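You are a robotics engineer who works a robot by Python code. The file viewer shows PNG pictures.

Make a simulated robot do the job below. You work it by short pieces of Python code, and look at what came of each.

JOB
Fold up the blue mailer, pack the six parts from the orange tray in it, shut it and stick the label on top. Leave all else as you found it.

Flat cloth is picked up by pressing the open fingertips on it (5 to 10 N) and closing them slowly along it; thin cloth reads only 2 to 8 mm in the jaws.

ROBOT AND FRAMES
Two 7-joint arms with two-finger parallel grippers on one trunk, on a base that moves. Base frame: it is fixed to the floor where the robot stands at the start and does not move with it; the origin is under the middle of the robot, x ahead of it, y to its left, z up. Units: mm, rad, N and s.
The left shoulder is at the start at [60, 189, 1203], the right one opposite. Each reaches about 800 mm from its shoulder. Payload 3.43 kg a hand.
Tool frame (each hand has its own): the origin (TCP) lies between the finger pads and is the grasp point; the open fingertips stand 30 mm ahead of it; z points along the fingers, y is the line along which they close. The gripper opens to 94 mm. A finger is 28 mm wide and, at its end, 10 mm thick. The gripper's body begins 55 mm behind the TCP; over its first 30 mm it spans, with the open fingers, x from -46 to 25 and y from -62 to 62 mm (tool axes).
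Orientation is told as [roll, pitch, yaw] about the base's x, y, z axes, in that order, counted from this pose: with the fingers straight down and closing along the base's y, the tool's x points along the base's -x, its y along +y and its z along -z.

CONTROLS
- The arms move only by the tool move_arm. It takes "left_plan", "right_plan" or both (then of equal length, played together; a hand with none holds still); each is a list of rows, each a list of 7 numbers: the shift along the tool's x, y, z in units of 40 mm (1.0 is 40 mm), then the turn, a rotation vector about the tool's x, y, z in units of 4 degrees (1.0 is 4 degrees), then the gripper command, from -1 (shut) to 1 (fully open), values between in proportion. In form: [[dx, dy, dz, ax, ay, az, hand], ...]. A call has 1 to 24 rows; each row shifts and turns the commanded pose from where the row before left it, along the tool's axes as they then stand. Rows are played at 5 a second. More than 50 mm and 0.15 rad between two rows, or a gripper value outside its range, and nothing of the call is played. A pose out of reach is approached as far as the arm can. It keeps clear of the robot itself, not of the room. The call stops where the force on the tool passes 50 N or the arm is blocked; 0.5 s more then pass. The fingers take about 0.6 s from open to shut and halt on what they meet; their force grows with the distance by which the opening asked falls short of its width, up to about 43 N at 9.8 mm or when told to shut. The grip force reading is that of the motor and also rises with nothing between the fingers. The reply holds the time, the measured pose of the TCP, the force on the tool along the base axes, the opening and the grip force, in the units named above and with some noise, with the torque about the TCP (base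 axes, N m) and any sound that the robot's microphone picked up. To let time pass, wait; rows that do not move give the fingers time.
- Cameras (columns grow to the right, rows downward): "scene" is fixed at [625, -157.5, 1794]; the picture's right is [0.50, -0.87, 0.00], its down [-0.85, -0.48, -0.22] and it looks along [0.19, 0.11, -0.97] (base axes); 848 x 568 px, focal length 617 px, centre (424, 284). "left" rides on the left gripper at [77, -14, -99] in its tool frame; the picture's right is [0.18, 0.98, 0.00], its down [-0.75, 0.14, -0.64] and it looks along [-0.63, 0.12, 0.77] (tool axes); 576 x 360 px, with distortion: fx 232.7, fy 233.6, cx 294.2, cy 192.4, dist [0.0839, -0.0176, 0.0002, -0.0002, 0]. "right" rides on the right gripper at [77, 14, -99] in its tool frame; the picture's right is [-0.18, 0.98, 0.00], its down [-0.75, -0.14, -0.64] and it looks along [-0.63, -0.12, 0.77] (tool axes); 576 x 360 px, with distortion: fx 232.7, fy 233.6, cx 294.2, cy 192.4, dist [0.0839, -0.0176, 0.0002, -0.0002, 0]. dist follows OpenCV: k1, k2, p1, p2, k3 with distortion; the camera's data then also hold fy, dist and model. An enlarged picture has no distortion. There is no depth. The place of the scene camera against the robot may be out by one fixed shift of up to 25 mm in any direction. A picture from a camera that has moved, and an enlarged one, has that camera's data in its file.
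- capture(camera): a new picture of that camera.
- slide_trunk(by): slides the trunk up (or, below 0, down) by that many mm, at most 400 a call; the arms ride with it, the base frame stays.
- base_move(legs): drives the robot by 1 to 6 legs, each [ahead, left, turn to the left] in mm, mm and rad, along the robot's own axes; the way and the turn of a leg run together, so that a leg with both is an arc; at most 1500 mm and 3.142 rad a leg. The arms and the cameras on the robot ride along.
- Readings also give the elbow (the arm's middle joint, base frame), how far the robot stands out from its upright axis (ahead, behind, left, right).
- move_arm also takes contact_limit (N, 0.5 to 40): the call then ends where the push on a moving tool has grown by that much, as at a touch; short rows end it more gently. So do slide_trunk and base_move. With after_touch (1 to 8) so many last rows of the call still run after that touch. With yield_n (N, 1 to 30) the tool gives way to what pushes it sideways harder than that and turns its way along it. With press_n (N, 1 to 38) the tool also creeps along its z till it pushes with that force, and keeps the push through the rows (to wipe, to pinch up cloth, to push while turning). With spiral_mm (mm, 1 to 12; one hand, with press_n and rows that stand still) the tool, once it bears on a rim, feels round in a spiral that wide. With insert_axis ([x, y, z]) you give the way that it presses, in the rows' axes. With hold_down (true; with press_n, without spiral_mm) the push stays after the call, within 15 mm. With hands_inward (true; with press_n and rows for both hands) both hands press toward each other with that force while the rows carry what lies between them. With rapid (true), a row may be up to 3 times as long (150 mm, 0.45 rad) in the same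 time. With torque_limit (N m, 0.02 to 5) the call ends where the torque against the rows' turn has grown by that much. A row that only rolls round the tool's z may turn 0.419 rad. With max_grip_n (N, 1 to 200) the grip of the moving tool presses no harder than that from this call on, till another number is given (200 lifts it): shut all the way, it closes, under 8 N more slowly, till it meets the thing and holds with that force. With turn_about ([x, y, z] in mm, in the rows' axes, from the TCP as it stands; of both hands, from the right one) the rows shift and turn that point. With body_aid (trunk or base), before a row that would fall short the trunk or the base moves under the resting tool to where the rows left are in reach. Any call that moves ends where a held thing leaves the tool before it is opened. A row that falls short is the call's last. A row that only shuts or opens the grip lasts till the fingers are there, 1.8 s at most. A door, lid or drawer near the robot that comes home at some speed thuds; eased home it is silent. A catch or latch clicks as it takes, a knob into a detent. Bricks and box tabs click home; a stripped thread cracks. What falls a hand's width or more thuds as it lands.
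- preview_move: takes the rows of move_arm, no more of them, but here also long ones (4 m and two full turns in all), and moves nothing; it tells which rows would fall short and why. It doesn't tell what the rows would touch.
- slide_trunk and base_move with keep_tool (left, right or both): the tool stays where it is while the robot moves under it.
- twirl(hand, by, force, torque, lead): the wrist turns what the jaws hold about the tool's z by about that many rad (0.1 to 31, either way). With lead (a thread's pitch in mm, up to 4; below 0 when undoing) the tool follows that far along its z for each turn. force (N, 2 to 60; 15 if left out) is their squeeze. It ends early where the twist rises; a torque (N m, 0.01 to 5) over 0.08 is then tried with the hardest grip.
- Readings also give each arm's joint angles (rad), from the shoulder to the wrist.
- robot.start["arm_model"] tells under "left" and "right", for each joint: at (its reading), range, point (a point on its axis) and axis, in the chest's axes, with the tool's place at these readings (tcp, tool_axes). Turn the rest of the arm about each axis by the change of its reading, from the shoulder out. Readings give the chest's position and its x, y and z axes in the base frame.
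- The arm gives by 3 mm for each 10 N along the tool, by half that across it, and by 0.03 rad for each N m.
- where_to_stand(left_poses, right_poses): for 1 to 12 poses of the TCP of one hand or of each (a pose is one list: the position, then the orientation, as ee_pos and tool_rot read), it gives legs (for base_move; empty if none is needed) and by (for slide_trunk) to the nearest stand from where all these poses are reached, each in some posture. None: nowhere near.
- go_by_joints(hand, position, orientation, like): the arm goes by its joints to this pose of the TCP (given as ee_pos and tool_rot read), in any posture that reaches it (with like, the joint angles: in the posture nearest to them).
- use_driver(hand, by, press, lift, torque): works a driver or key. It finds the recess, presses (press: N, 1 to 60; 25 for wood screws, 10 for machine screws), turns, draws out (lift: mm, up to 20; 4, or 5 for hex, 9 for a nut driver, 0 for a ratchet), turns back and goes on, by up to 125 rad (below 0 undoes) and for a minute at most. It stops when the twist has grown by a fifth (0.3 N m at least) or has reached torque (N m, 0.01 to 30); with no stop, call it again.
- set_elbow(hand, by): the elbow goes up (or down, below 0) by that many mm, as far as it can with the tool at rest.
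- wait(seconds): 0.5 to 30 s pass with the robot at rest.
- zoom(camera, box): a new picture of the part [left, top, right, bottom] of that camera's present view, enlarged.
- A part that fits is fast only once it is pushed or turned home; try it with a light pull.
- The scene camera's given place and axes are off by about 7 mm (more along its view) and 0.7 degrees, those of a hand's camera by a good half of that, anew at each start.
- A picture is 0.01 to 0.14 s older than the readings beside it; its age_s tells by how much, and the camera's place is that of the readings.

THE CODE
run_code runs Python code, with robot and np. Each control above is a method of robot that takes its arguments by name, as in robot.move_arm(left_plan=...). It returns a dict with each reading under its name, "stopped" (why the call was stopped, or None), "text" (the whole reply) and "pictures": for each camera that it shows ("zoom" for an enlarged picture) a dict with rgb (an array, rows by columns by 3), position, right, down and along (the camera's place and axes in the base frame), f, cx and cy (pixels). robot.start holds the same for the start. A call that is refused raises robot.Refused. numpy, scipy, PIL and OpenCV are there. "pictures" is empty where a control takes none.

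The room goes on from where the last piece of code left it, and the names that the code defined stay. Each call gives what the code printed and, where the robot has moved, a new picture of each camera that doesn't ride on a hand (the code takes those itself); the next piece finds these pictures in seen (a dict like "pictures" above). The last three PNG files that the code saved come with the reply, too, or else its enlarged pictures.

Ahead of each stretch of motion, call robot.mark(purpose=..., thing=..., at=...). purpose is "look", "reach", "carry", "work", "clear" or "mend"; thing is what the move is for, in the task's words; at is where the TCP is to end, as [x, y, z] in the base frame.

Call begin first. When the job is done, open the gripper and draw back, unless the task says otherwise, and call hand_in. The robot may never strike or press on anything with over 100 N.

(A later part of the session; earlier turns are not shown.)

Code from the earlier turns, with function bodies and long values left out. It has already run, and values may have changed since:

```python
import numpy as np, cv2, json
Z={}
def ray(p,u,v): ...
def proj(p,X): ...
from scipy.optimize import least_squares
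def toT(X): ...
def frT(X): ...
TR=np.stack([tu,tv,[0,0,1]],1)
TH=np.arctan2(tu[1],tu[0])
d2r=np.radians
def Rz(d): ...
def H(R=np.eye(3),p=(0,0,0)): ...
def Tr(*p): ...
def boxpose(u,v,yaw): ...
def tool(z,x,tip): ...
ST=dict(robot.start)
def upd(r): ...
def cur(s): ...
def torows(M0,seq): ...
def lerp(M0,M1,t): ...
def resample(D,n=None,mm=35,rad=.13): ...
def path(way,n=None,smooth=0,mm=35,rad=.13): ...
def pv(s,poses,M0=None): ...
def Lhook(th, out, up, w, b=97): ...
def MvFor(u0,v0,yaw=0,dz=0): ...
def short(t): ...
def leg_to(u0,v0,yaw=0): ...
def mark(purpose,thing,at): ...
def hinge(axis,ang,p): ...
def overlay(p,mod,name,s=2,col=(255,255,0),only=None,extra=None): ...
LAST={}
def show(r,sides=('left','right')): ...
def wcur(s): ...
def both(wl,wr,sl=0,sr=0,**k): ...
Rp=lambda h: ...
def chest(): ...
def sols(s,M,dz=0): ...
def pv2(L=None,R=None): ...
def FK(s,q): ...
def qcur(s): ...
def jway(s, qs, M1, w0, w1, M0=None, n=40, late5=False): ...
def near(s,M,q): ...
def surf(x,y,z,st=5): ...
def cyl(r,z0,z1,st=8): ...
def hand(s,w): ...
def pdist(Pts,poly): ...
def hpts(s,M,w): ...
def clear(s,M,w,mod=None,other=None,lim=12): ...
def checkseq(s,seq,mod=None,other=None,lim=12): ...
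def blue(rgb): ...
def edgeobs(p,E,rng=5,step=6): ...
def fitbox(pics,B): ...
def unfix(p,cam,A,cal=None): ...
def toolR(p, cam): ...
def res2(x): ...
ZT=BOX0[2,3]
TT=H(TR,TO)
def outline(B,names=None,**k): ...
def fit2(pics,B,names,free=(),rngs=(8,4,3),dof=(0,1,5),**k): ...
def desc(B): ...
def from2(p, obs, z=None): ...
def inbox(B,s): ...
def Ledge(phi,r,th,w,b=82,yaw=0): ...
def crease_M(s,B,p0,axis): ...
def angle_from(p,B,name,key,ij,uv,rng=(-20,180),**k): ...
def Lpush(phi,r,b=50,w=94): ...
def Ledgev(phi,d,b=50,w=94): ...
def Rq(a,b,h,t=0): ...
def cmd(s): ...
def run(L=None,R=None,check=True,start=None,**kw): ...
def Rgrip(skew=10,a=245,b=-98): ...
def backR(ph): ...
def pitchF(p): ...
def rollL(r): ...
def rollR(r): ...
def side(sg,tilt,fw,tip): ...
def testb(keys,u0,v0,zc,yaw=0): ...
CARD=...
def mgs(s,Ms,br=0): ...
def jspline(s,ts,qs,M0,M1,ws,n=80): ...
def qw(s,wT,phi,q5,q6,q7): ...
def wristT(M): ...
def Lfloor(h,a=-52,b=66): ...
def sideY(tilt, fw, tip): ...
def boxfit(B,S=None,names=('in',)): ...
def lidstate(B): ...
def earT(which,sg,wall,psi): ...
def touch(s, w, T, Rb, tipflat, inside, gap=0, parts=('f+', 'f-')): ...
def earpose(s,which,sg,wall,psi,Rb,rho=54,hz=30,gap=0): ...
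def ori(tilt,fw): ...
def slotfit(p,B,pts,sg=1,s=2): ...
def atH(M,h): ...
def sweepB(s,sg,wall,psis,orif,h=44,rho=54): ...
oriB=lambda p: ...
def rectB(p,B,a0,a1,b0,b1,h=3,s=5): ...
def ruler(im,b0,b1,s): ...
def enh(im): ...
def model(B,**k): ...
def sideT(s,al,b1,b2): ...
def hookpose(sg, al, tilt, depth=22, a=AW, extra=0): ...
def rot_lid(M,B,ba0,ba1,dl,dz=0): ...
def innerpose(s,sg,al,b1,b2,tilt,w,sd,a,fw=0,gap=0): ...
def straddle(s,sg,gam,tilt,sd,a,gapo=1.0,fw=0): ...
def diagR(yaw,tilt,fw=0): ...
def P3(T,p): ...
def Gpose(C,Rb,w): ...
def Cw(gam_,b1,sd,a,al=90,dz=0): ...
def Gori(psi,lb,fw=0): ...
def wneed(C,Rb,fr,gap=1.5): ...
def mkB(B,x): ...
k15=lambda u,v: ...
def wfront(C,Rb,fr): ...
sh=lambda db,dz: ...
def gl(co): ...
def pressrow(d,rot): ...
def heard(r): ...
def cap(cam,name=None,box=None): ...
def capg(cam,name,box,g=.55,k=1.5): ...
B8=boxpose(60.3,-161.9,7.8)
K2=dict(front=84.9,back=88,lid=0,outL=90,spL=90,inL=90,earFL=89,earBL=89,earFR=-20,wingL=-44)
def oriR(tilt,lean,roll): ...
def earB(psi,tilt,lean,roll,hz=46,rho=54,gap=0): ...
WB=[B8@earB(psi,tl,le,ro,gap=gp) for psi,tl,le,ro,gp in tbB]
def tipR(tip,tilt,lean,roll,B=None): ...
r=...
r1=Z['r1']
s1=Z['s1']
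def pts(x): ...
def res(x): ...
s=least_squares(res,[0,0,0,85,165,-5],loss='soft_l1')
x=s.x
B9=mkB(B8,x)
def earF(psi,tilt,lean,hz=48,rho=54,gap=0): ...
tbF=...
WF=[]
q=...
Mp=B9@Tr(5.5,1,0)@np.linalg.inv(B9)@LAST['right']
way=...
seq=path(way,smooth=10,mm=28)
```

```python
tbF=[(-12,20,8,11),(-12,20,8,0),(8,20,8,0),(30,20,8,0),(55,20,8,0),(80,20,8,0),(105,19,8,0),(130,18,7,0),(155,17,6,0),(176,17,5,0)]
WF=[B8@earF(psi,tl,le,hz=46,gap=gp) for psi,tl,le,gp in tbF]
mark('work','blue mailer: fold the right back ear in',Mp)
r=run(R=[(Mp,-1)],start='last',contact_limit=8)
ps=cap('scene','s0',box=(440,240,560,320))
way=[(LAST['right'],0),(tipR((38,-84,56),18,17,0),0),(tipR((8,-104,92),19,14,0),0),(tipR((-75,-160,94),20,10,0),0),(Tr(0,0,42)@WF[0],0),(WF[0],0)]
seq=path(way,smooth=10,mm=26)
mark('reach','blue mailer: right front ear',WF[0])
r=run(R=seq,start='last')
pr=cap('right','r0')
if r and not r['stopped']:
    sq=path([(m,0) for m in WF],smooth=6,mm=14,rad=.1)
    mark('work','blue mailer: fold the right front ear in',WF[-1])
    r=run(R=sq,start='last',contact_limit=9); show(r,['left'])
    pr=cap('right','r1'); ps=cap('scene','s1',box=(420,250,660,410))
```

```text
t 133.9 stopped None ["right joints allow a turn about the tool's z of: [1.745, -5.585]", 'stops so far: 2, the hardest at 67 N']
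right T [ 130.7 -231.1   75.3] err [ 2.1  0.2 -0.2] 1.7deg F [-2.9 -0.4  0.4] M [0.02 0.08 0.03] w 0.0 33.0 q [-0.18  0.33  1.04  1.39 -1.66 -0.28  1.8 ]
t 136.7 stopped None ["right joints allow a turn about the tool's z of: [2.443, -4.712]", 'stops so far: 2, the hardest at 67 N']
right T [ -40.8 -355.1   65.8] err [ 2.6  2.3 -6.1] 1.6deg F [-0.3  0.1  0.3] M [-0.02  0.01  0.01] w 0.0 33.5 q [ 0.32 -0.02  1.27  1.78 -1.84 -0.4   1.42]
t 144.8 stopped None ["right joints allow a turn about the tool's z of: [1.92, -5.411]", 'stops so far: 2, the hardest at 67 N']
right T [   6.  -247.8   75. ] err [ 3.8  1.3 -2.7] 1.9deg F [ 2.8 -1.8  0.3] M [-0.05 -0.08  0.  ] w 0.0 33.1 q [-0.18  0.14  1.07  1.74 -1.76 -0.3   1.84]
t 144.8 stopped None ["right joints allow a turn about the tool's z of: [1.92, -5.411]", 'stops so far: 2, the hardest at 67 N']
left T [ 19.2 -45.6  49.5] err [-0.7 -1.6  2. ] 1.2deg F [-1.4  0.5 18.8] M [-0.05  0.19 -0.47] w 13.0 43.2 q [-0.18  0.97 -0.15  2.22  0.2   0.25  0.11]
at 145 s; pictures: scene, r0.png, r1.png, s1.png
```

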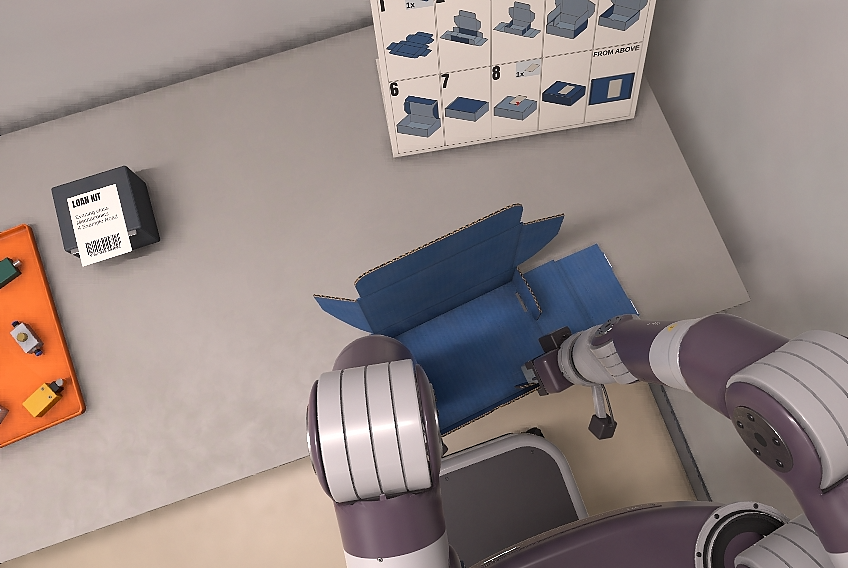

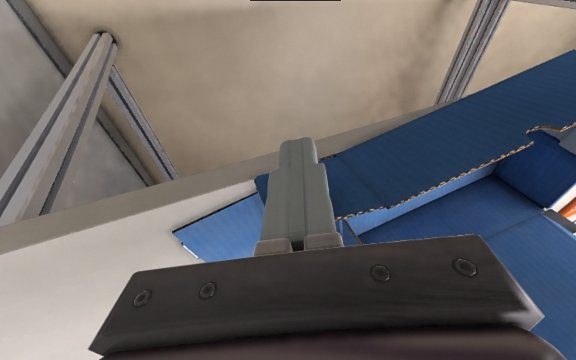

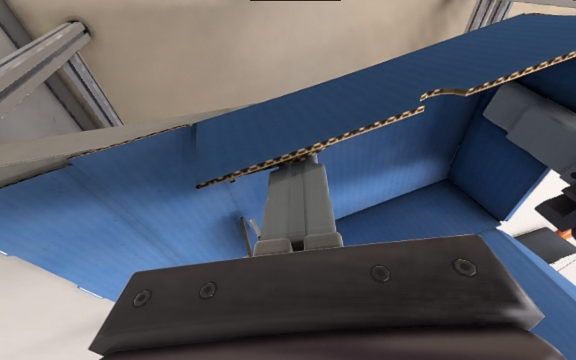

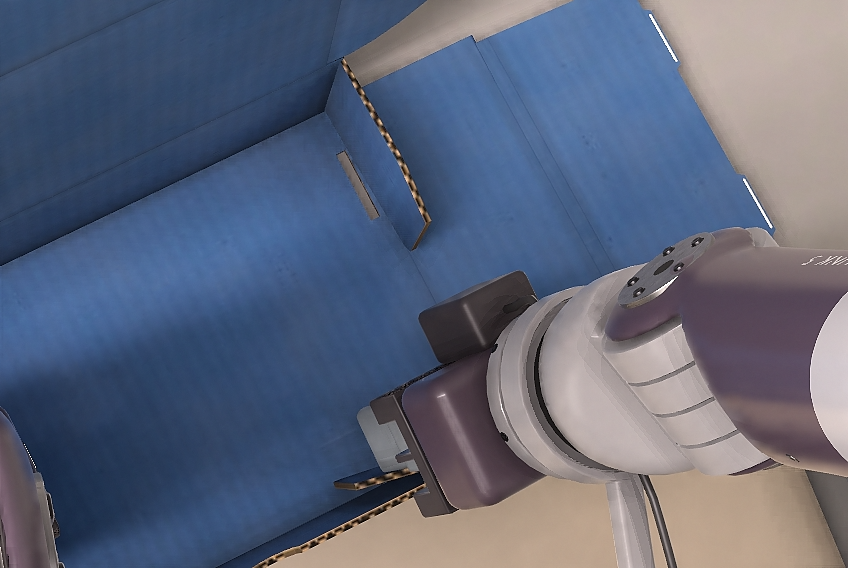

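```python
r1=Z['r1']; s1=Z['s1']
def pts(x):
    B=mkB(B8,x); ba,pb,fr,pf=x[3:]; Kk=hinge('y',-ba,(82.5,0)); E=earT('B',-1,ba,pb); F=hinge('y',fr,(-82.5,0)); EF=earT('F',-1,fr,pf)
    return [(s1,P3(B@E,(136,-199.5,1.5)),(429,223)),(s1,P3(B@E,(85.5,-198,1.5)),(413,249)),(s1,P3(B@Kk,(151,-122.4,1.5)),(342,60)),(s1,P3(B,(82.7,-198.6,3)),(472,37)),(s1,P3(B,(60,-119.2,3)),(340,153)),(s1,P3(B,(26.3,-119.2,3)),(375,218)),
            (s1,P3(B@EF,(-136,-199.5,1.5)),(335,485)),(s1,P3(B@F,(-153.7,-12.5,1.5)),(277,553)),
            (r1,P3(B@F,(-153.7,-122.5,0)),(196,186)),(r1,P3(B,(-82.7,-198.6,0)),(70,158)),(r1,P3(B,(-82.7,-125.7,0)),(192,124))]
def res(x):
    r=[]
    for p,X,uv in pts(x):
        d=np.linalg.norm(X-p['position']); r+=list((proj(p,X)[0]-uv)*d/p['f'])
    return np.array(r)
s=least_squares(res,[0,0,0,85,88,85,170],loss='soft_l1'); print(s.x.round(1),s.fun.round(1)); x=s.x; B9=mkB(B8,x); print(desc(B9))
a=capg('right','r2',(420,90,540,200),.5)
```

```text
[  0.7  -0.5  -1.5  86.5  87.1  87.  172.2] [ 0.3 -0.2 -1.6 -1.6 -0.1  0.4 -0.9 -0.3 -0.1 -0.7 -0.6 -0.3  6.9 -0.4  8.4 -4.1  1.4 -2.1 -0.6 -3.5  0.3 -2.8]
(array([  61.1, -162.3,    0. ]), array([0. , 0. , 6.3]))
at 145 s; pictures: r2.png
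```

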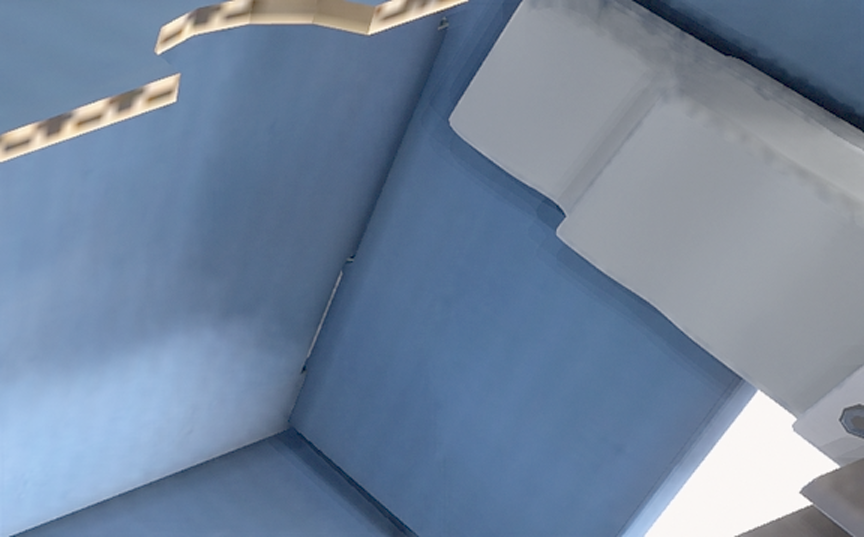

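```python
r0=Z['r0']; l0=Z['l0']
print('scene cam',toT(Z['s0']['position']).round())
for nm,p,uv in[('right leg foot r0',r0,(103,40)),('left leg r0 (on u=40 plane)',r0,(460,90)),('left leg r0 top',r0,(488,5)),('r1',r1,(485,12)),('l0',l0,(430,207))]:
    o,d=ray(p,*uv); o=toT(o); d=d@TR
    print(nm,'floor',(o+d*(-ZT-o[2])/d[2]).round(),'u=40',(o+d*(40-o[0])/d[0]).round())
def standT(u0,v0,yaw):
    x_,y_,h_=ST['robot x, y, heading']; now=H(Rz(np.degrees(h_)),(x_,y_,0)); g=frT([u0,v0,0]); new=H(Rz(np.degrees(TH)+yaw),(g[0],g[1],0))
    return now@np.linalg.inv(new)     # maps a pose wanted at the new stand to the same pose relative to the present stand
Sx=standT(-245,140,-20)
for nm,P_ in[('yellow',(203,458)),('valve',(299,462)),('green',(407,479)),('carton',(317,538)),('gauge',(424,545)),('six',(200,560))]:
    o=[]
    for le in(0,10,20):
        az=np.arctan2(P_[1]-298,P_[0]+124); z=(np.sin(d2r(le))*np.cos(az),np.sin(d2r(le))*np.sin(az),-np.cos(d2r(le)))
        o.append(mgs('left',[Sx@TT@tool(z,(-np.cos(az),-np.sin(az),0),(P_[0],P_[1],h_)) for h_ in(10,130)],1))
    print(nm,o)
pz=cap('scene','sz',box=(0,150,240,460))
```

```text
scene cam [-11. -60. 976.]
right leg foot r0 floor [  57. -605. -821.] u=40 [  40. -585. -733.]
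left leg r0 (on u=40 plane) floor [ 548. 1019. -821.] u=40 [ 40. -32. -97.]
left leg r0 top floor [ 155.  935. -821.] u=40 [  40.  404. -431.]
r1 floor [ 158.  909. -821.] u=40 [  40.  321. -334.]
l0 floor [  62.  707. -821.] u=40 [  40.  488. -540.]
yellow [[0.72, 0.47], [0.57, 0.57], [-1, 0.22]]
valve [[0.47, 0.24], [0.74, 0.52], [0.47, 0.74]]
green [[-1, -1], [0.39, 0.22], [0.7, 0.52]]
carton [[0.29, 0.09], [0.59, 0.39], [0.84, 0.69]]
gauge [[-1, -1], [0.19, 0.02], [0.56, 0.39]]
six [[0.57, 0.34], [0.84, 0.62], [0.18, 0.56]]
at 145 s; pictures: sz.png
```

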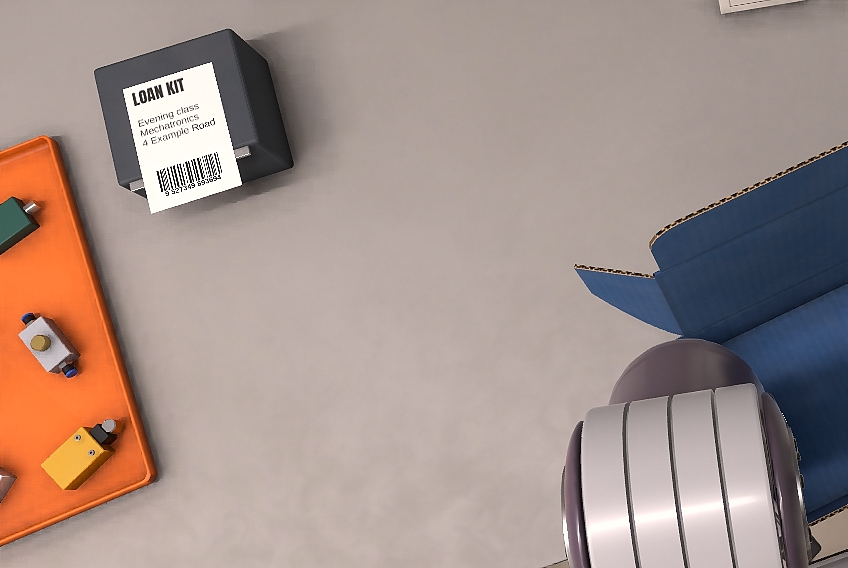

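```python
Mp=B9@Tr(-6.5,1,0)@np.linalg.inv(B9)@LAST['right']
mark('work','blue mailer: fold the right front ear in',Mp)
r=run(R=[(Mp,-1)],start='last',contact_limit=7)
Wt=tipR((5,-215,112),38,9,0,B9)
way=[(LAST['right'],0),(tipR((-42,-86,60),18,6,0,B9),0),(tipR((-22,-108,94),21,7,0,B9),0),(tipR((-8,-160,108),30,8,0,B9),0),(Wt,0)]
seq=path(way,smooth=10,mm=24)
K2.update(back=86.5,earBR=87,earFR=177,front=86)
checkseq('right',seq,model(B9,**K2),('left',cur('left'),13),lim=10)
mark('clear','blue mailer: right front ear',Wt)
r=run(R=seq,start='last')
pr=cap('right','r1'); ps=cap('scene','s1',box=(460,250,640,410))
```

```text
t 145.5 stopped None ["right joints allow a turn about the tool's z of: [1.92, -5.411]", 'stops so far: 2, the hardest at 67 N']
right T [   1.  -248.1   75.4] err [ 5.4  0.7 -2.3] 2.1deg F [ 5.7 -0.4  0.1] M [-0.03 -0.17 -0.07] w 0.0 33.5 q [-0.18  0.1   1.1   1.74 -1.73 -0.3   1.82]
t 147.8 stopped None ["right joints allow a turn about the tool's z of: [1.047, -5.236]", 'stops so far: 2, the hardest at 67 N']
right T [  88.6 -395.8  132.1] err [ 0.7 -1.7 -3.4] 1.6deg F [-0.1  0.3  0. ] M [ 0.01  0.02 -0.01] w 0.0 33.4 q [ 0.44  0.5   0.64  1.56 -2.28 -0.92  1.92]
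at 148 s; pictures: scene, r1.png, s1.png
```

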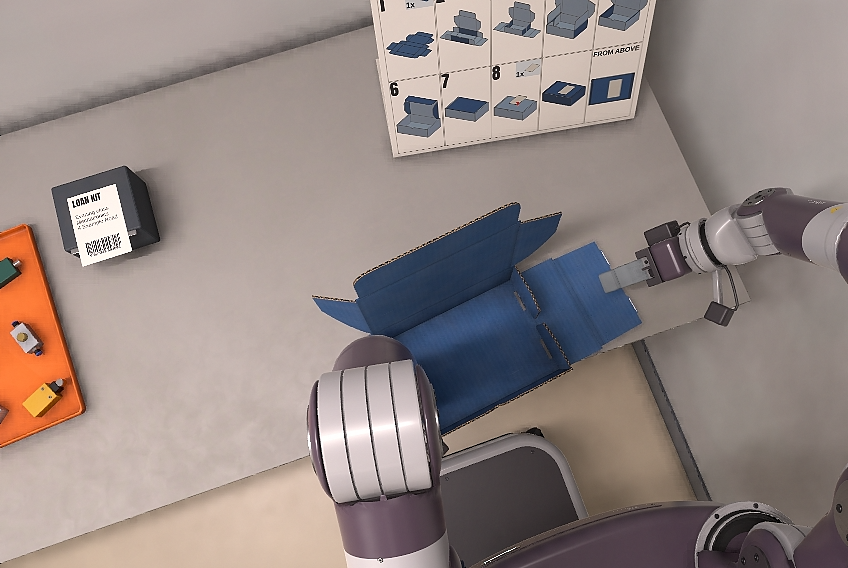

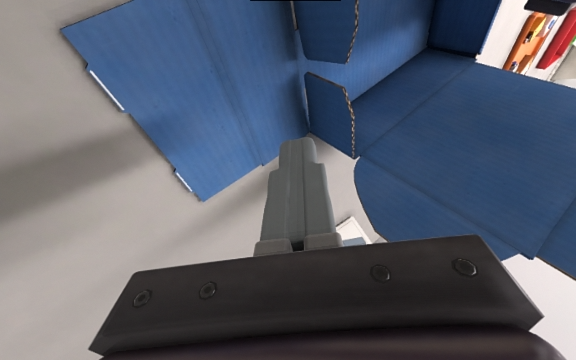

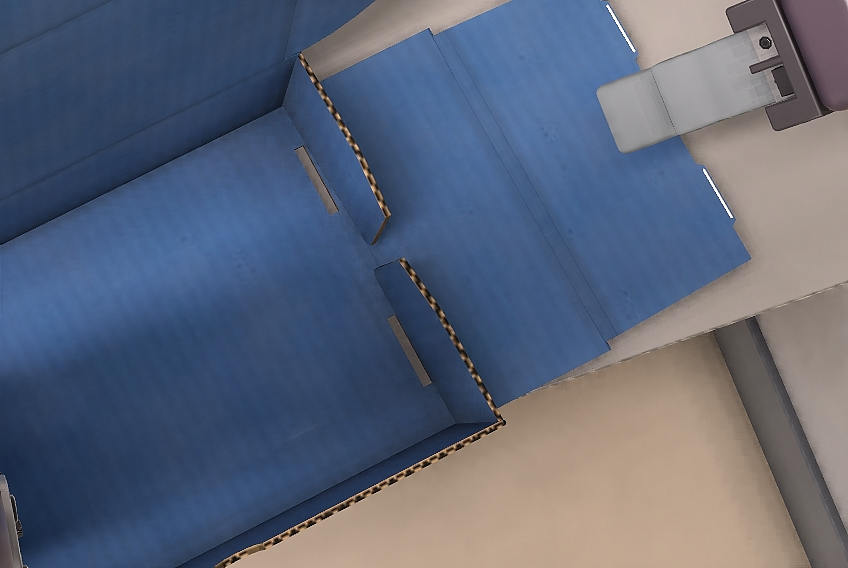

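```python
s1=Z['s1']
def pts(x):
    B=mkB(B9,x); ba,pb,fr,pf=x[3:]; Kk=hinge('y',-ba,(82.5,0)); E=earT('B',-1,ba,pb); F=hinge('y',fr,(-82.5,0)); EF=earT('F',-1,fr,pf)
    return [(s1,P3(B@E,(136,-199.5,1.5)),(388,215)),(s1,P3(B@Kk,(151,-122.4,1.5)),(300,55)),(s1,P3(B,(82.7,-198.6,3)),(430,29)),(s1,P3(B,(-82.7,-198.6,3)),(610,349)),(s1,P3(B,(60,-119.2,3)),(299,148)),(s1,P3(B,(26.3,-119.2,3)),(334,213)),
            (s1,P3(B,(-26.3,-119.2,3)),(392,318)),(s1,P3(B,(-60,-119.2,3)),(427,385)),(s1,P3(B@EF,(-136,-199.5,1.5)),(403,259)),(s1,P3(B@F,(-153.7,-122.5,1.5)),(502,423)),(s1,P3(B,(-75,-277.2,3)),(751,259))]
s=least_squares(res,[0,0,0,85,88,85,90],loss='soft_l1'); print(s.x.round(1),s.fun.round(1)); x=s.x; B10=mkB(B9,x); print(desc(B10))
K2.update(back=x[3],earBR=x[4],front=x[5],earFR=x[6])
LG=inbox(B10,'left'); print(LG.round(2))      # left grip in the box's frame
rel=boxpose(-335,-173,0)@Tr(420,0,58)
Lup=Tr(0,0,22)@cur('left'); Lc=rel@LG
seq=path([(Tr(0,0,0)@cur('left'),0),(Lup,0),(Lc,0)],smooth=10,mm=16)
print(mgs('left',[Lc],1),near('left',Lc,qcur('left')).round(2))
mods=[model(m@np.linalg.inv(LG),**K2) for m,g in seq]; checkseq('right',[(cur('right'),-1)]*len(seq),mods,None,lim=25)
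print(leg_to(-240,175,-12), desc(boxpose(-240,175,-12)@Tr(420,0,0)))
```

```text
[-0.1 -0.2  1.1 85.4 88.1 86.4 90.3] [ 0.2  0.4 -0.4 -0.3 -0.6  0.3 -0.7  1.   0.5 -0.2  0.6 -0.  -0.3 -0.5  0.4 -0.2  0.1  0.3 -0.  -0.2  0.  -0.3]
(array([  61. , -162.5,    0. ]), array([0. , 0. , 7.3]))
[[ -0.99  -0.01  -0.16 -26.55]
 [ -0.01   1.     0.   121.4 ]
 [  0.16   0.    -0.99  49.37]
 [  0.     0.     0.     1.  ]]
[0.44] [-0.19  0.73  0.07  1.97  0.06  0.52  0.14]
[58.03121344483977, 356.8492093339479, -0.2097932676694697] (array([170.8,  87.7,   0. ]), array([  0.,   0., -12.]))
at 148 s; pictures: none, as the robot has not moved
```

```python
goal=boxpose(-240,175,-12)@Tr(420,0,58)@LG
mark('carry','blue mailer: bring it near the tray',goal)
r=run(L=[(Tr(0,0,3)@cur('left'),-1)]+seq,start='last')
if r and not r['stopped']:
    r=upd(robot.base_move(legs=[leg_to(-240,175,-12)])); LAST['left']=cur('left'); LAST['right']=cur('right'); show(r)
    print(ST['robot x, y, heading'],toT(list(ST['robot x, y, heading'][:2])+[0]).round(1),np.degrees(ST['robot x, y, heading'][2]-TH))
    pr=cap('right','r1'); pl=cap('left','l1')
```

```text
t 149.5 stopped None ["left joints allow a turn about the tool's z of: [3.142, -2.793]", 'stops so far: 2, the hardest at 67 N']
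left T [ 59.4 -51.9 103.8] err [ 1.  -0.3 -3.6] 1.2deg F [ 1.2  0.5 -0.4] M [0.15 0.08 0.  ] w 13.0 43.6 q [-0.19  0.89 -0.22  2.12  0.07  0.52  0.14]
t 151.9 stopped None ['stops so far: 2, the hardest at 67 N']
left T [168.6 214.5 103.6] err [0. 0. 0.] 0.0deg F [ 0.   0.1 -0.4] M [ 0.16  0.02 -0.01] w 13.0 42.8 q [-0.19  0.89 -0.22  2.12  0.07  0.52  0.14]
right T [ 128.1 -126.   132.1] err [0. 0. 0.] 0.0deg F [-0.3 -0.1 -0.6] M [0.01 0.02 0.01] w 0.0 33.1 q [ 0.44  0.5   0.64  1.56 -2.27 -0.91  1.92]
[308.6, -178.8, 0.644] [-238.   177.1 -820.5] -11.897253331002126
at 152 s; pictures: scene, r1.png, l1.png
```

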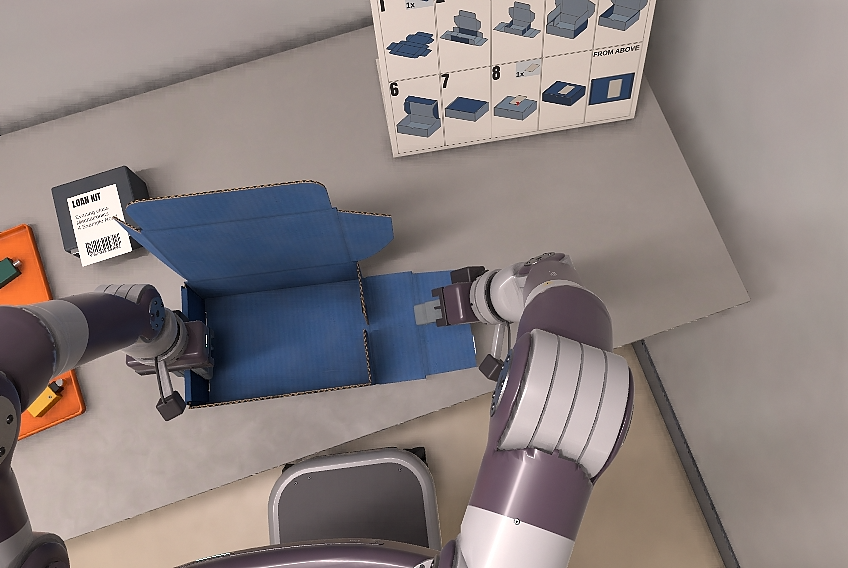

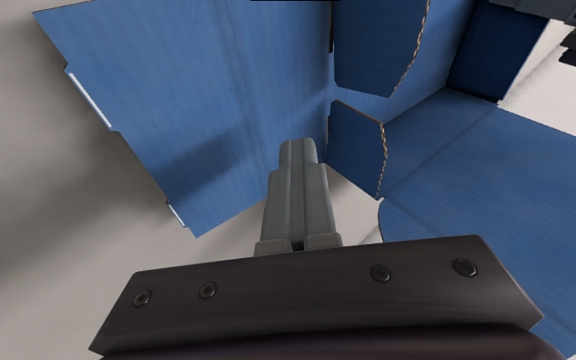

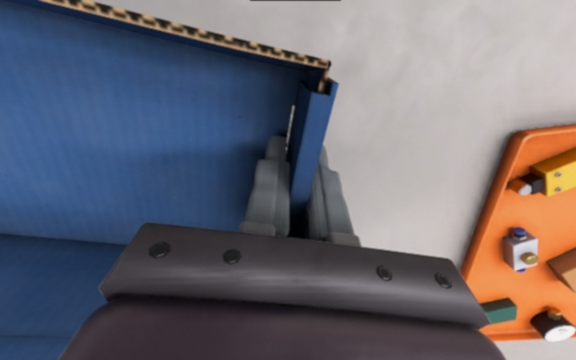

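```python
Z['ltray0']=Z['l1']; r1=Z['r1']; s1=cap('scene','s1',box=(330,240,510,410))
Bh=cur('left')@np.linalg.inv(LG); print(desc(Bh))
K2.update(lid=-3)
overlay(r1,model(Bh,**K2),'o1',only=('base','outR','inR','spR','earFR','earBR','slotR')); overlay(s1,model(Bh,**K2),'o2',s=1,only=('base','outR','inR','spR','earFR','earBR','slotR'))
```

```text
(array([168.7,  90.5,  53.5]), array([  0. ,   1.3, -11.8]))
at 152 s; pictures: s1.png, o1.png, o2.png
```

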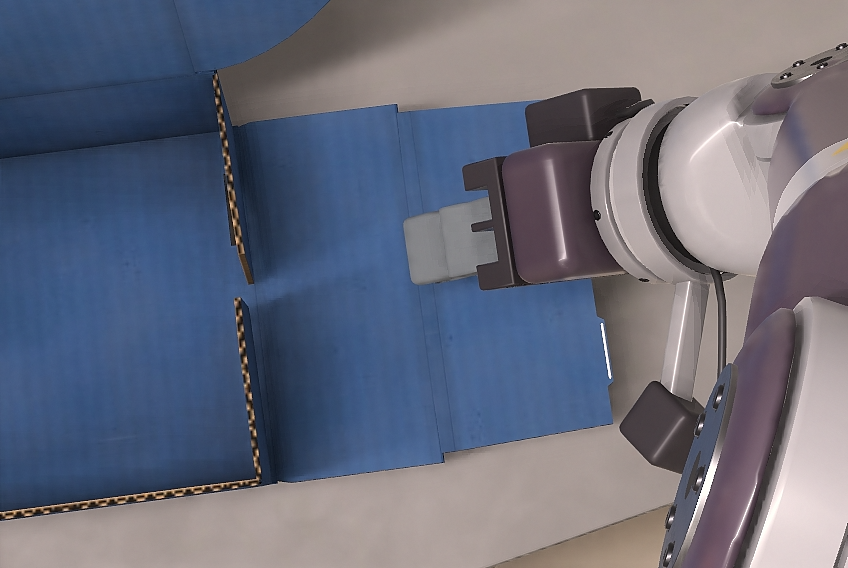

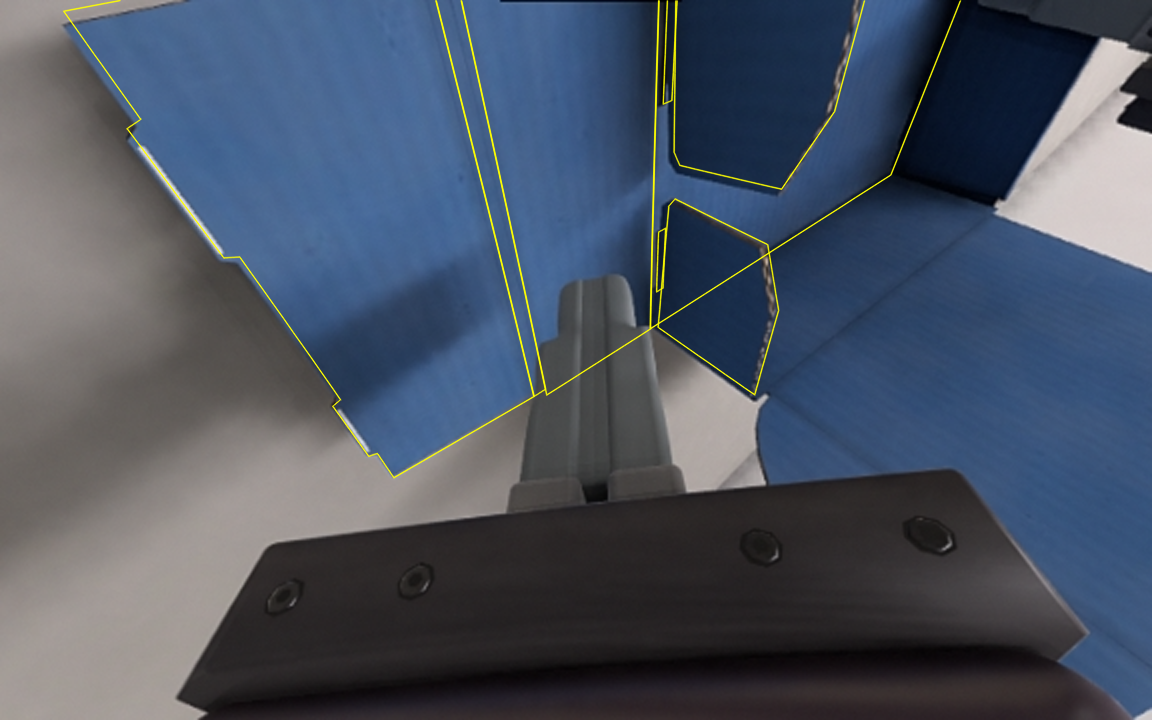

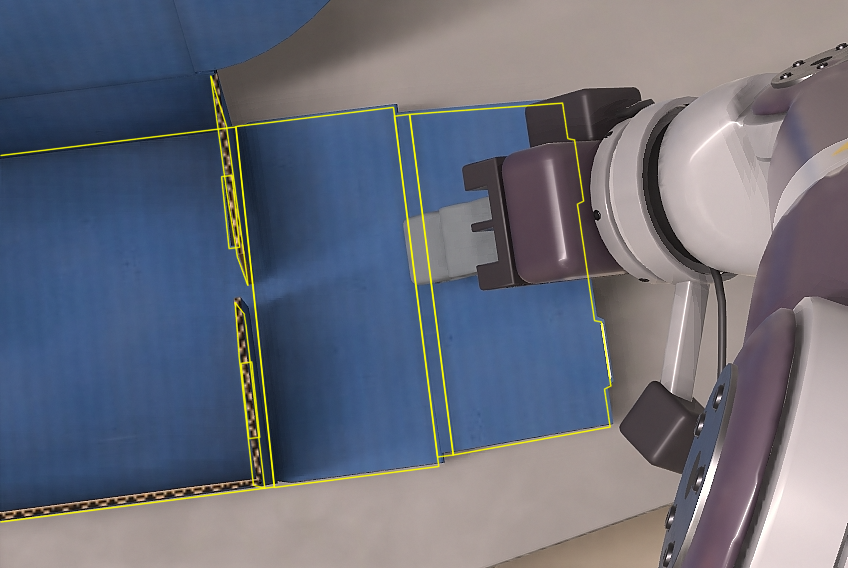

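```python
Bt=boxpose(168.7,90.5,-11.8); AR=28
def inR(al,b1,b2,tilt,lean,w,sd=50,gap=0): return innerpose('right',-1,al,b1,b2,tilt,w,sd,AR,lean,gap)
def strR(gm,b1,tilt,lean,sd,gapo=1.5):
    w=50.
    for _ in range(8):
        M=inR(90,b1,gm-b1,tilt,lean,w,sd); F=hand('right',w)['f-']@M[:3,:3].T+M[:3,3]
        ok=F[:,2]<max(76,F[:,2].min()+3); d=(-F[ok,1]).min()-(127.2+gapo); w-=d/np.cos(d2r(tilt))
    return M,w
T1=[(0,0,0,68,12,0,7),(2,1,1,68,12,0,0),(14,4,5,68,12,0,0),(28,7,9,66,12,0,0),(42,9,12,62,13,0,0),(56,10,15,56,14,0,0),(70,12,18,49,15,0,0),(82,14,22,41,16,20,0),(88,18,32,33,18,46,0),(90,24,46,24,20,62,0)]
PR=[(inR(al,b1,b2,tl,le,w,50,gp),w,(al,b1,b2)) for al,b1,b2,tl,le,w,gp in T1]
for gm,b1,tl,le,sd,go in[(86,28,18,22,50,4),(101,31,14,24,50,2.5),(116,35,11,26,50.5,2),(131,40,8,28,51,2),(146,46,5,29,51.5,2),(160,51,3,30,52,2.5),(172,56,1,30,52.5,3)]:
    M,w=strR(gm,b1,tl,le,sd,go); PR.append((M,w,(90,b1,gm-b1)))
q=qcur('right'); Lt=Bt@LG
for M,w,(al,b1,b2) in PR:
    Bx=Bh if al<5 else Bt; q=near('right',Bx@M,q); md=model(Bx,**dict(K2,outR=al,spR=b1,inR=b2))
    c=clear('right',Bx@M,w,{k:v for k,v in md.items() if k not in('inR',)},('left',Lt,13),10)
    print(al,b1+b2,round(w,1),P3(M,(0,0,30)).round(),q.round(2),mgs('right',[Bx@M],-1),c)
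```

```text
0 0 0 [  28. -257.  -26.] [ 0.67  1.32  0.33  1.01 -2.26 -1.48  1.97] [0.54] {}
2 2 0 [  28. -258.  -10.] [ 0.67  1.28  0.31  1.06 -2.26 -1.48  1.97] [0.54] {}
14 9 0 [  28. -254.   30.] [ 0.66  1.32  0.28  1.08 -2.24 -1.46  1.93] [0.55] {}
28 16 0 [  28. -238.   65.] [ 0.63  1.13  0.36  1.21 -2.22 -1.4   1.91] [0.62] {}
42 21 0 [  28. -215.   93.] [ 0.58  0.92  0.46  1.34 -2.17 -1.3   1.9 ] [0.7] {}
56 25 0 [  28. -186.  113.] [ 0.5   0.72  0.53  1.5  -2.1  -1.15  1.88] [0.77] {}
70 30 0 [  28. -152.  123.] [ 0.39  0.56  0.56  1.65 -2.   -0.97  1.86] [0.86] {}
82 36 20 [  28. -128.  118.] [ 0.27  0.45  0.61  1.74 -1.88 -0.78  1.82] [0.77] {}
88 50 46 [  28. -117.  104.] [ 0.17  0.35  0.71  1.76 -1.72 -0.6   1.73] [0.72] {}
90 70 62 [  28. -111.   89.] [ 0.05  0.23  0.87  1.72 -1.54 -0.41  1.62] [0.67] {}
90 86 57.8 [  28. -105.   81.] [-0.04  0.12  1.05  1.64 -1.38 -0.28  1.53] [0.66] {'f-/earBR': 8.3, 'f-/outR': 6.4, 'f-/spR': 8.0}
90 101 56.5 [  28. -104.   71.] [-0.1  -0.02  1.29  1.48 -1.31 -0.19  1.5 ] [0.65] {'f-/earBR': 5.7, 'f-/outR': 4.9, 'f-/spR': 8.2}
90 116 54.2 [  28. -104.   60.] [-0.15 -0.14  1.52  1.32 -1.28 -0.11  1.49] [0.68] {'f-/earBR': 5.2, 'f-/outR': 4.4, 'f-/spR': 8.9}
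90 131 49.2 [  28. -106.   49.] [-0.18 -0.18  1.63  1.25 -0.5  -0.07  0.73] [0.68] {'f-/earBR': 5.2, 'f-/outR': 4.4, 'f-/spR': 8.9}
90 146 40.7 [  28. -110.   39.] [-0.21 -0.01  1.44  1.39  0.15 -0.2   0.08] [0.71] {'f-/earBR': 5.3, 'f-/outR': 4.4, 'f-/spR': 7.8}
90 160 30.5 [  28. -115.   32.] [-0.22  0.05  1.4   1.42  0.26 -0.27 -0.04] [0.73] {'f-/earBR': 5.8, 'f-/outR': 4.9, 'f-/spR': 7.2}
90 172 20.0 [  28. -120.   27.] [-0.23  0.09  1.37  1.44  0.36 -0.29 -0.14] [0.75] {'f+/spR': 8.2, 'f-/earBR': 6.2, 'f-/outR': 5.4, 'f-/spR': 5.9}
at 152 s; pictures: none, as the robot has not moved
```

```python
AR=10
T1=[(0,0,0,68,15,0,7),(2,1,1,68,15,0,0),(14,4,5,68,16,0,0),(28,7,9,66,18,0,0),(42,9,12,62,20,0,0),(56,10,15,56,22,0,0),(70,12,18,49,24,0,0),(82,14,22,42,26,20,0),(88,18,32,34,28,46,0),(90,24,46,26,30,64,0)]
PR=[(inR(al,b1,b2,tl,le,w,48,gp),w,(al,b1,b2)) for al,b1,b2,tl,le,w,gp in T1]
for gm,b1,tl,le,sd,go in[(86,28,20,31,48,4),(101,31,16,32,48,2.5),(116,35,13,33,48,2),(131,40,9,33,48,2),(146,46,5,33,48,2),(160,51,3,33,48,2.5),(172,56,1,33,48,3)]:
    M,w=strR(gm,b1,tl,le,sd,go); PR.append((M,w,(90,b1,gm-b1)))
q=qcur('right')
for M,w,(al,b1,b2) in PR:
    Bx=Bh if al<5 else Bt; q=near('right',Bx@M,q); md=model(Bx,**dict(K2,outR=al,spR=b1,inR=b2))
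    c=clear('right',Bx@M,w,{k:v for k,v in md.items() if k not in('inR',)},('left',Lt,13),10)
    T=sideT(-1,al,b1,b2)[2]; N=np.linalg.inv(T)@M; F=hand('right',w)['f+']@N[:3,:3].T+N[:3,3]; ok=(-F[:,1]>205.6)&(-F[:,1]<277); cp=F[ok][np.argmax(F[ok,2])]
    print(al,b1+b2,round(w,1),P3(M,(0,0,30)).round(),'contact a,sd',cp[0].round(),(-cp[1]-205.6).round(),'palm',P3(M,(25,0,-55))[2].round(),q.round(2),mgs('right',[Bx@M],-1),c)
seq=path([(Bt@M,w) for M,w,_ in PR[4:]],mm=20,rad=.1); print(len(seq))
```

```text
0 0 0 [  10. -255.  -26.] contact a,sd 10.0 71.0 palm 4.0 [ 0.69  1.21  0.49  1.   -2.26 -1.45  1.92] [0.59] {}
2 2 0 [  10. -256.  -11.] contact a,sd -1.0 71.0 palm 20.0 [ 0.69  1.17  0.47  1.06 -2.26 -1.45  1.92] [0.59] {}
14 9 0 [  10. -252.   29.] contact a,sd -4.0 47.0 palm 60.0 [ 0.69  1.2   0.47  1.05 -2.24 -1.43  1.88] [0.61] {}
28 16 0 [  10. -237.   64.] contact a,sd -4.0 48.0 palm 97.0 [ 0.67  1.    0.57  1.18 -2.2  -1.37  1.86] [0.67] {}
42 21 0 [  10. -215.   91.] contact a,sd -4.0 49.0 palm 128.0 [ 0.62  0.82  0.59  1.39 -2.13 -1.25  1.81] [0.75] {}
56 25 0 [  10. -187.  110.] contact a,sd -4.0 50.0 palm 154.0 [ 0.54  0.65  0.6   1.6  -2.01 -1.1   1.74] [0.87] {}
70 30 0 [  10. -154.  122.] contact a,sd -3.0 50.0 palm 171.0 [ 0.43  0.44  0.71  1.73 -1.84 -0.93  1.66] [0.77] {}
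82 36 20 [  10. -131.  117.] contact a,sd -3.0 51.0 palm 170.0 [ 0.31  0.29  0.83  1.79 -1.62 -0.78  1.55] [0.66] {}
88 50 46 [  10. -119.  103.] contact a,sd -3.0 52.0 palm 159.0 [ 0.19  0.17  0.95  1.8  -1.35 -0.63  1.36] [0.61] {}
90 70 64 [  10. -114.   89.] contact a,sd -2.0 44.0 palm 146.0 [ 0.07  0.05  1.12  1.76 -1.03 -0.51  1.12] [0.59] {}
90 86 57.1 [  10. -107.   82.] contact a,sd -2.0 45.0 palm 140.0 [-0.04 -0.09  1.3   1.66 -0.8  -0.4   0.97] [0.57] {'f-/outR': 6.4, 'f-/spR': 8.8}
90 101 56.0 [  10. -105.   72.] contact a,sd -2.0 47.0 palm 130.0 [-0.1  -0.16  1.43  1.58 -0.57 -0.34  0.78] [0.59] {'f-/earBR': 7.8, 'f-/outR': 4.9, 'f-/spR': 9.1}
90 116 53.4 [  10. -105.   61.] contact a,sd -2.0 49.0 palm 118.0 [-0.15 -0.22  1.57  1.48 -0.37 -0.3   0.6 ] [0.6] {'f-/earFR': 9.8, 'f-/earBR': 6.6, 'f-/outR': 4.4, 'f-/spR': 9.9}
90 131 47.7 [  10. -107.   51.] contact a,sd -2.0 51.0 palm 109.0 [-0.2  -0.22  1.61  1.43 -0.08 -0.27  0.32] [0.63] {'f-/earFR': 9.4, 'f-/earBR': 6.1, 'f-/outR': 4.4, 'f-/spR': 9.4}
90 146 39.1 [  10. -110.   43.] contact a,sd -2.0 52.0 palm 100.0 [-0.24 -0.13  1.55  1.45  0.19 -0.32  0.06] [0.65] {'f-/earFR': 8.8, 'f-/earBR': 5.6, 'f-/outR': 4.4, 'f-/spR': 7.6}
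90 160 29.3 [  10. -115.   36.] contact a,sd -2.0 54.0 palm 93.0 [-0.25 -0.08  1.54  1.45  0.28 -0.34 -0.03] [0.67] {'f-/earFR': 9.0, 'f-/earBR': 5.8, 'f-/outR': 4.9, 'f-/spR': 7.0}
90 172 19.4 [  10. -121.   32.] contact a,sd -2.0 55.0 palm 89.0 [-0.25 -0.04  1.51  1.46  0.35 -0.37 -0.11] [0.7] {'f+/earFR': 9.7, 'f+/spR': 7.7, 'f-/earFR': 9.2, 'f-/earBR': 6.1, 'f-/outR': 5.4, 'f-/spR': 5.9}
13
at 152 s; pictures: none, as the robot has not moved
```

```python
way=[(cur('right'),0),(tipR((8,-282,44),52,12,0,Bh),0),(tipR((10,-308,2),64,14,0,Bh),0),(tipR((10,-296,-27),68,15,0,Bh),0),(Bh@PR[0][0],0)]
seq=path(way,smooth=10,mm=24)
checkseq('right',seq,dict(model(Bh,**K2),**CARD),('left',cur('left'),13),lim=12)
mark('reach','blue mailer: get under the right side flap',seq[-1][0])
r=run(R=seq)
pr=cap('right','r1')
```

```text
right 8 {'f+/inR': 5.2}
t 154.2 stopped None ["right joints allow a turn about the tool's z of: [1.047, -5.061]", 'stops so far: 2, the hardest at 67 N']
right T [ 117.  -187.4   37.2] err [-0.3  0.7 -0.7] 0.1deg F [-0.5 -1.2  0.5] M [0.05 0.03 0.02] w 0.0 33.4 q [ 0.7   1.23  0.46  1.03 -2.26 -1.44  1.91]
at 154 s; pictures: scene, r1.png
```

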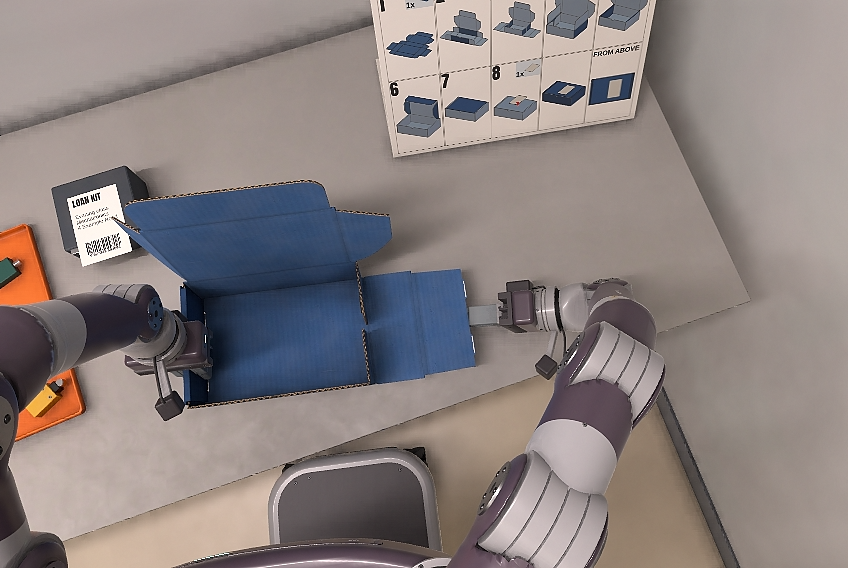

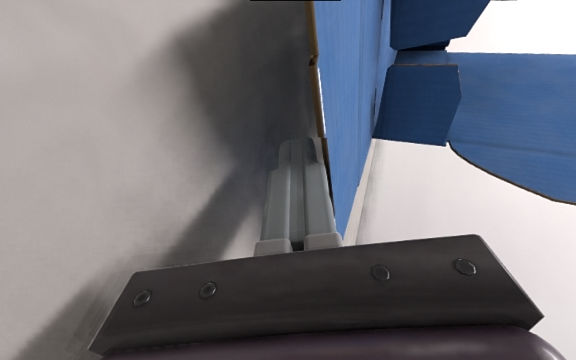

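```python
n=8; rel=path([(M,w) for M,w,_ in PR[:4]],n=n); Ll=[]; Rr=[]
for i in range(n):
    t=min(1,(i+1)/(n-2)); Bx=lerp(Bh,Bt,t); Ll.append((Tr(0,0,-[0,0,0,0,0,-2,2,5.5][i])@Bx@LG,-1)); Rr.append((Bx@rel[i][0],-1))
checkseq('right',Rr,None,None,lim=12)
mark('work','blue mailer: set it down and raise the right side wall',Rr[-1][0])
r=run(L=Ll,R=Rr,start='last')
if r and not r['stopped']:
    seq=path([(Bt@M,w) for M,w,_ in PR[3:7]],mm=20,rad=.1)
    mark('work','blue mailer: raise the right side wall',seq[-1][0])
    r=run(R=seq,start='last',contact_limit=10); show(r,['left'])
pr=cap('right','r1'); md=model(Bt,**dict(K2,outR=70,spR=12,inR=18)); overlay(pr,md,'o1',only=('base','outR','inR','spR'))
```

```text
t 156.3 stopped None ["left joints allow a turn about the tool's z of: [3.142, -2.793]", "right joints allow a turn about the tool's z of: [1.222, -5.061]", 'stops so far: 2, the hardest at 67 N']
left T [169.5 215.7  49.8] err [2.  0.9 5.9] 0.3deg F [-0.6  1.3 16.5] M [-0.23  0.1  -0.08] w 13.0 42.9 q [-0.19  1.01 -0.16  2.07  0.09  0.38  0.1 ]
right T [ 120.4 -167.8   74.5] err [-0.2  1.6 -1.2] 0.1deg F [ 0.1 -0.   0.1] M [-0.01  0.02  0.05] w 0.0 32.7 q [ 0.67  1.02  0.54  1.21 -2.2  -1.36  1.84]
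t 161.2 stopped None ["right joints allow a turn about the tool's z of: [1.396, -5.061]", 'stops so far: 2, the hardest at 67 N']
right T [133.8 -81.6 139.5] err [-0.6  0.2 -1.1] 0.1deg F [-0.  -0.3 -0.9] M [ 0.01 -0.    0.01] w 0.0 33.4 q [ 0.43  0.44  0.73  1.71 -1.84 -0.94  1.66]
t 161.2 stopped None ["right joints allow a turn about the tool's z of: [1.396, -5.061]", 'stops so far: 2, the hardest at 67 N']
left T [169.3 215.6  49.8] err [1.8 0.9 5.9] 0.3deg F [ 0.5 -0.1 15.3] M [-0.06  0.23  0.06] w 12.9 42.7 q [-0.19  1.01 -0.16  2.07  0.09  0.37  0.12]
at 161 s; pictures: scene, r1.png, o1.png
```

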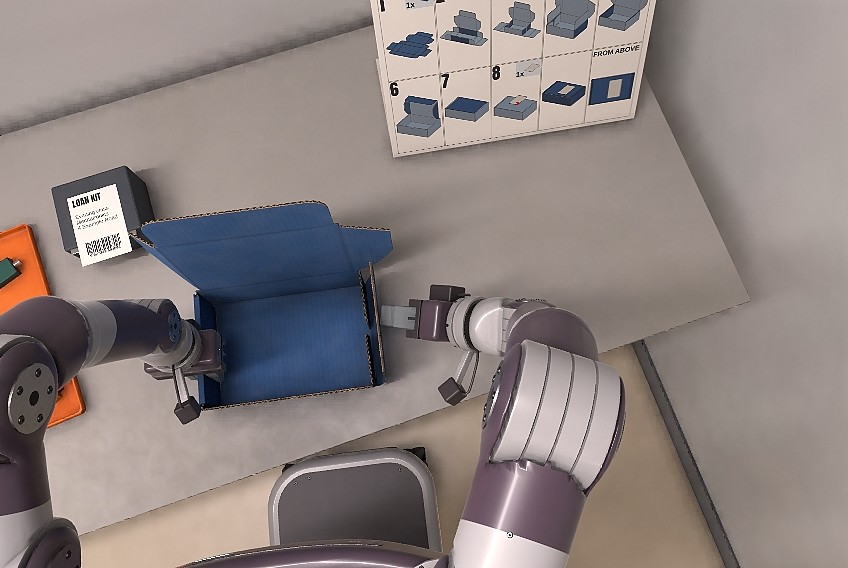

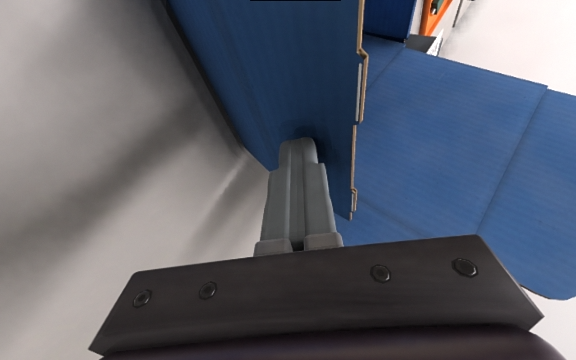

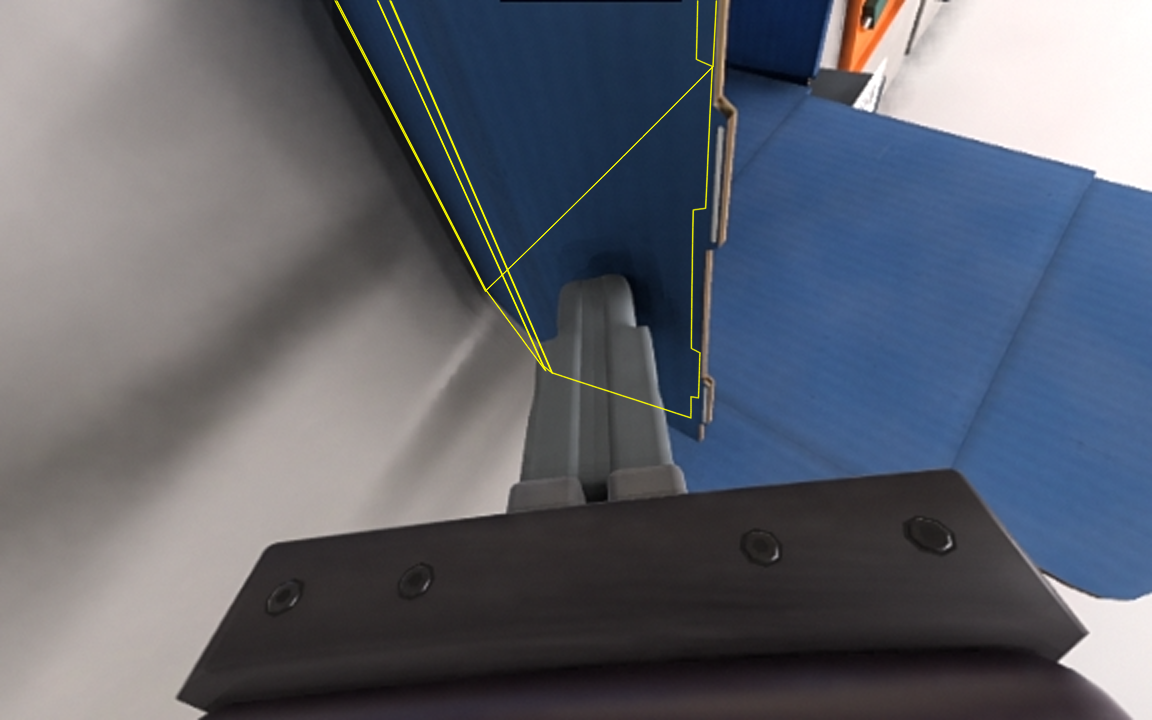

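```python
seq=path([(Bt@M,w) for M,w,_ in PR[6:12]],mm=14,rad=.1); print([round((g+1)*47) for m,g in seq])
mark('work','blue mailer: fold the right inner wall over the ears',seq[-1][0])
r=run(R=seq,start='last',contact_limit=10); show(r,['left'])
pr=cap('right','r1'); ps=cap('scene','s1',box=(290,250,470,420)); md=model(Bt,**dict(K2,outR=90,spR=31,inR=70)); overlay(pr,md,'o1',only=('front','outR','inR','spR'))
```

```text
[10, 21, 37, 51, 63, 59, 56]
t 165.2 stopped None ["right joints allow a turn about the tool's z of: [2.443, -4.014]", 'stops so far: 2, the hardest at 67 N']
right T [138.8 -15.8  97.6] err [-1.7  2.   0.7] 0.3deg F [-0.7  0.8  2.5] M [ 0.06 -0.    0.  ] w 56.8 0.7 q [-0.11 -0.16  1.42  1.59 -0.54 -0.34  0.76]
t 165.2 stopped None ["right joints allow a turn about the tool's z of: [2.443, -4.014]", 'stops so far: 2, the hardest at 67 N']
left T [169.2 215.9  49.7] err [1.7 1.1 5.8] 0.3deg F [-0.2  0.9 15.3] M [-0.13 -0.52  0.08] w 13.0 42.2 q [-0.19  1.01 -0.17  2.07  0.08  0.38  0.12]
at 165 s; pictures: scene, r1.png, s1.png, o1.png
```

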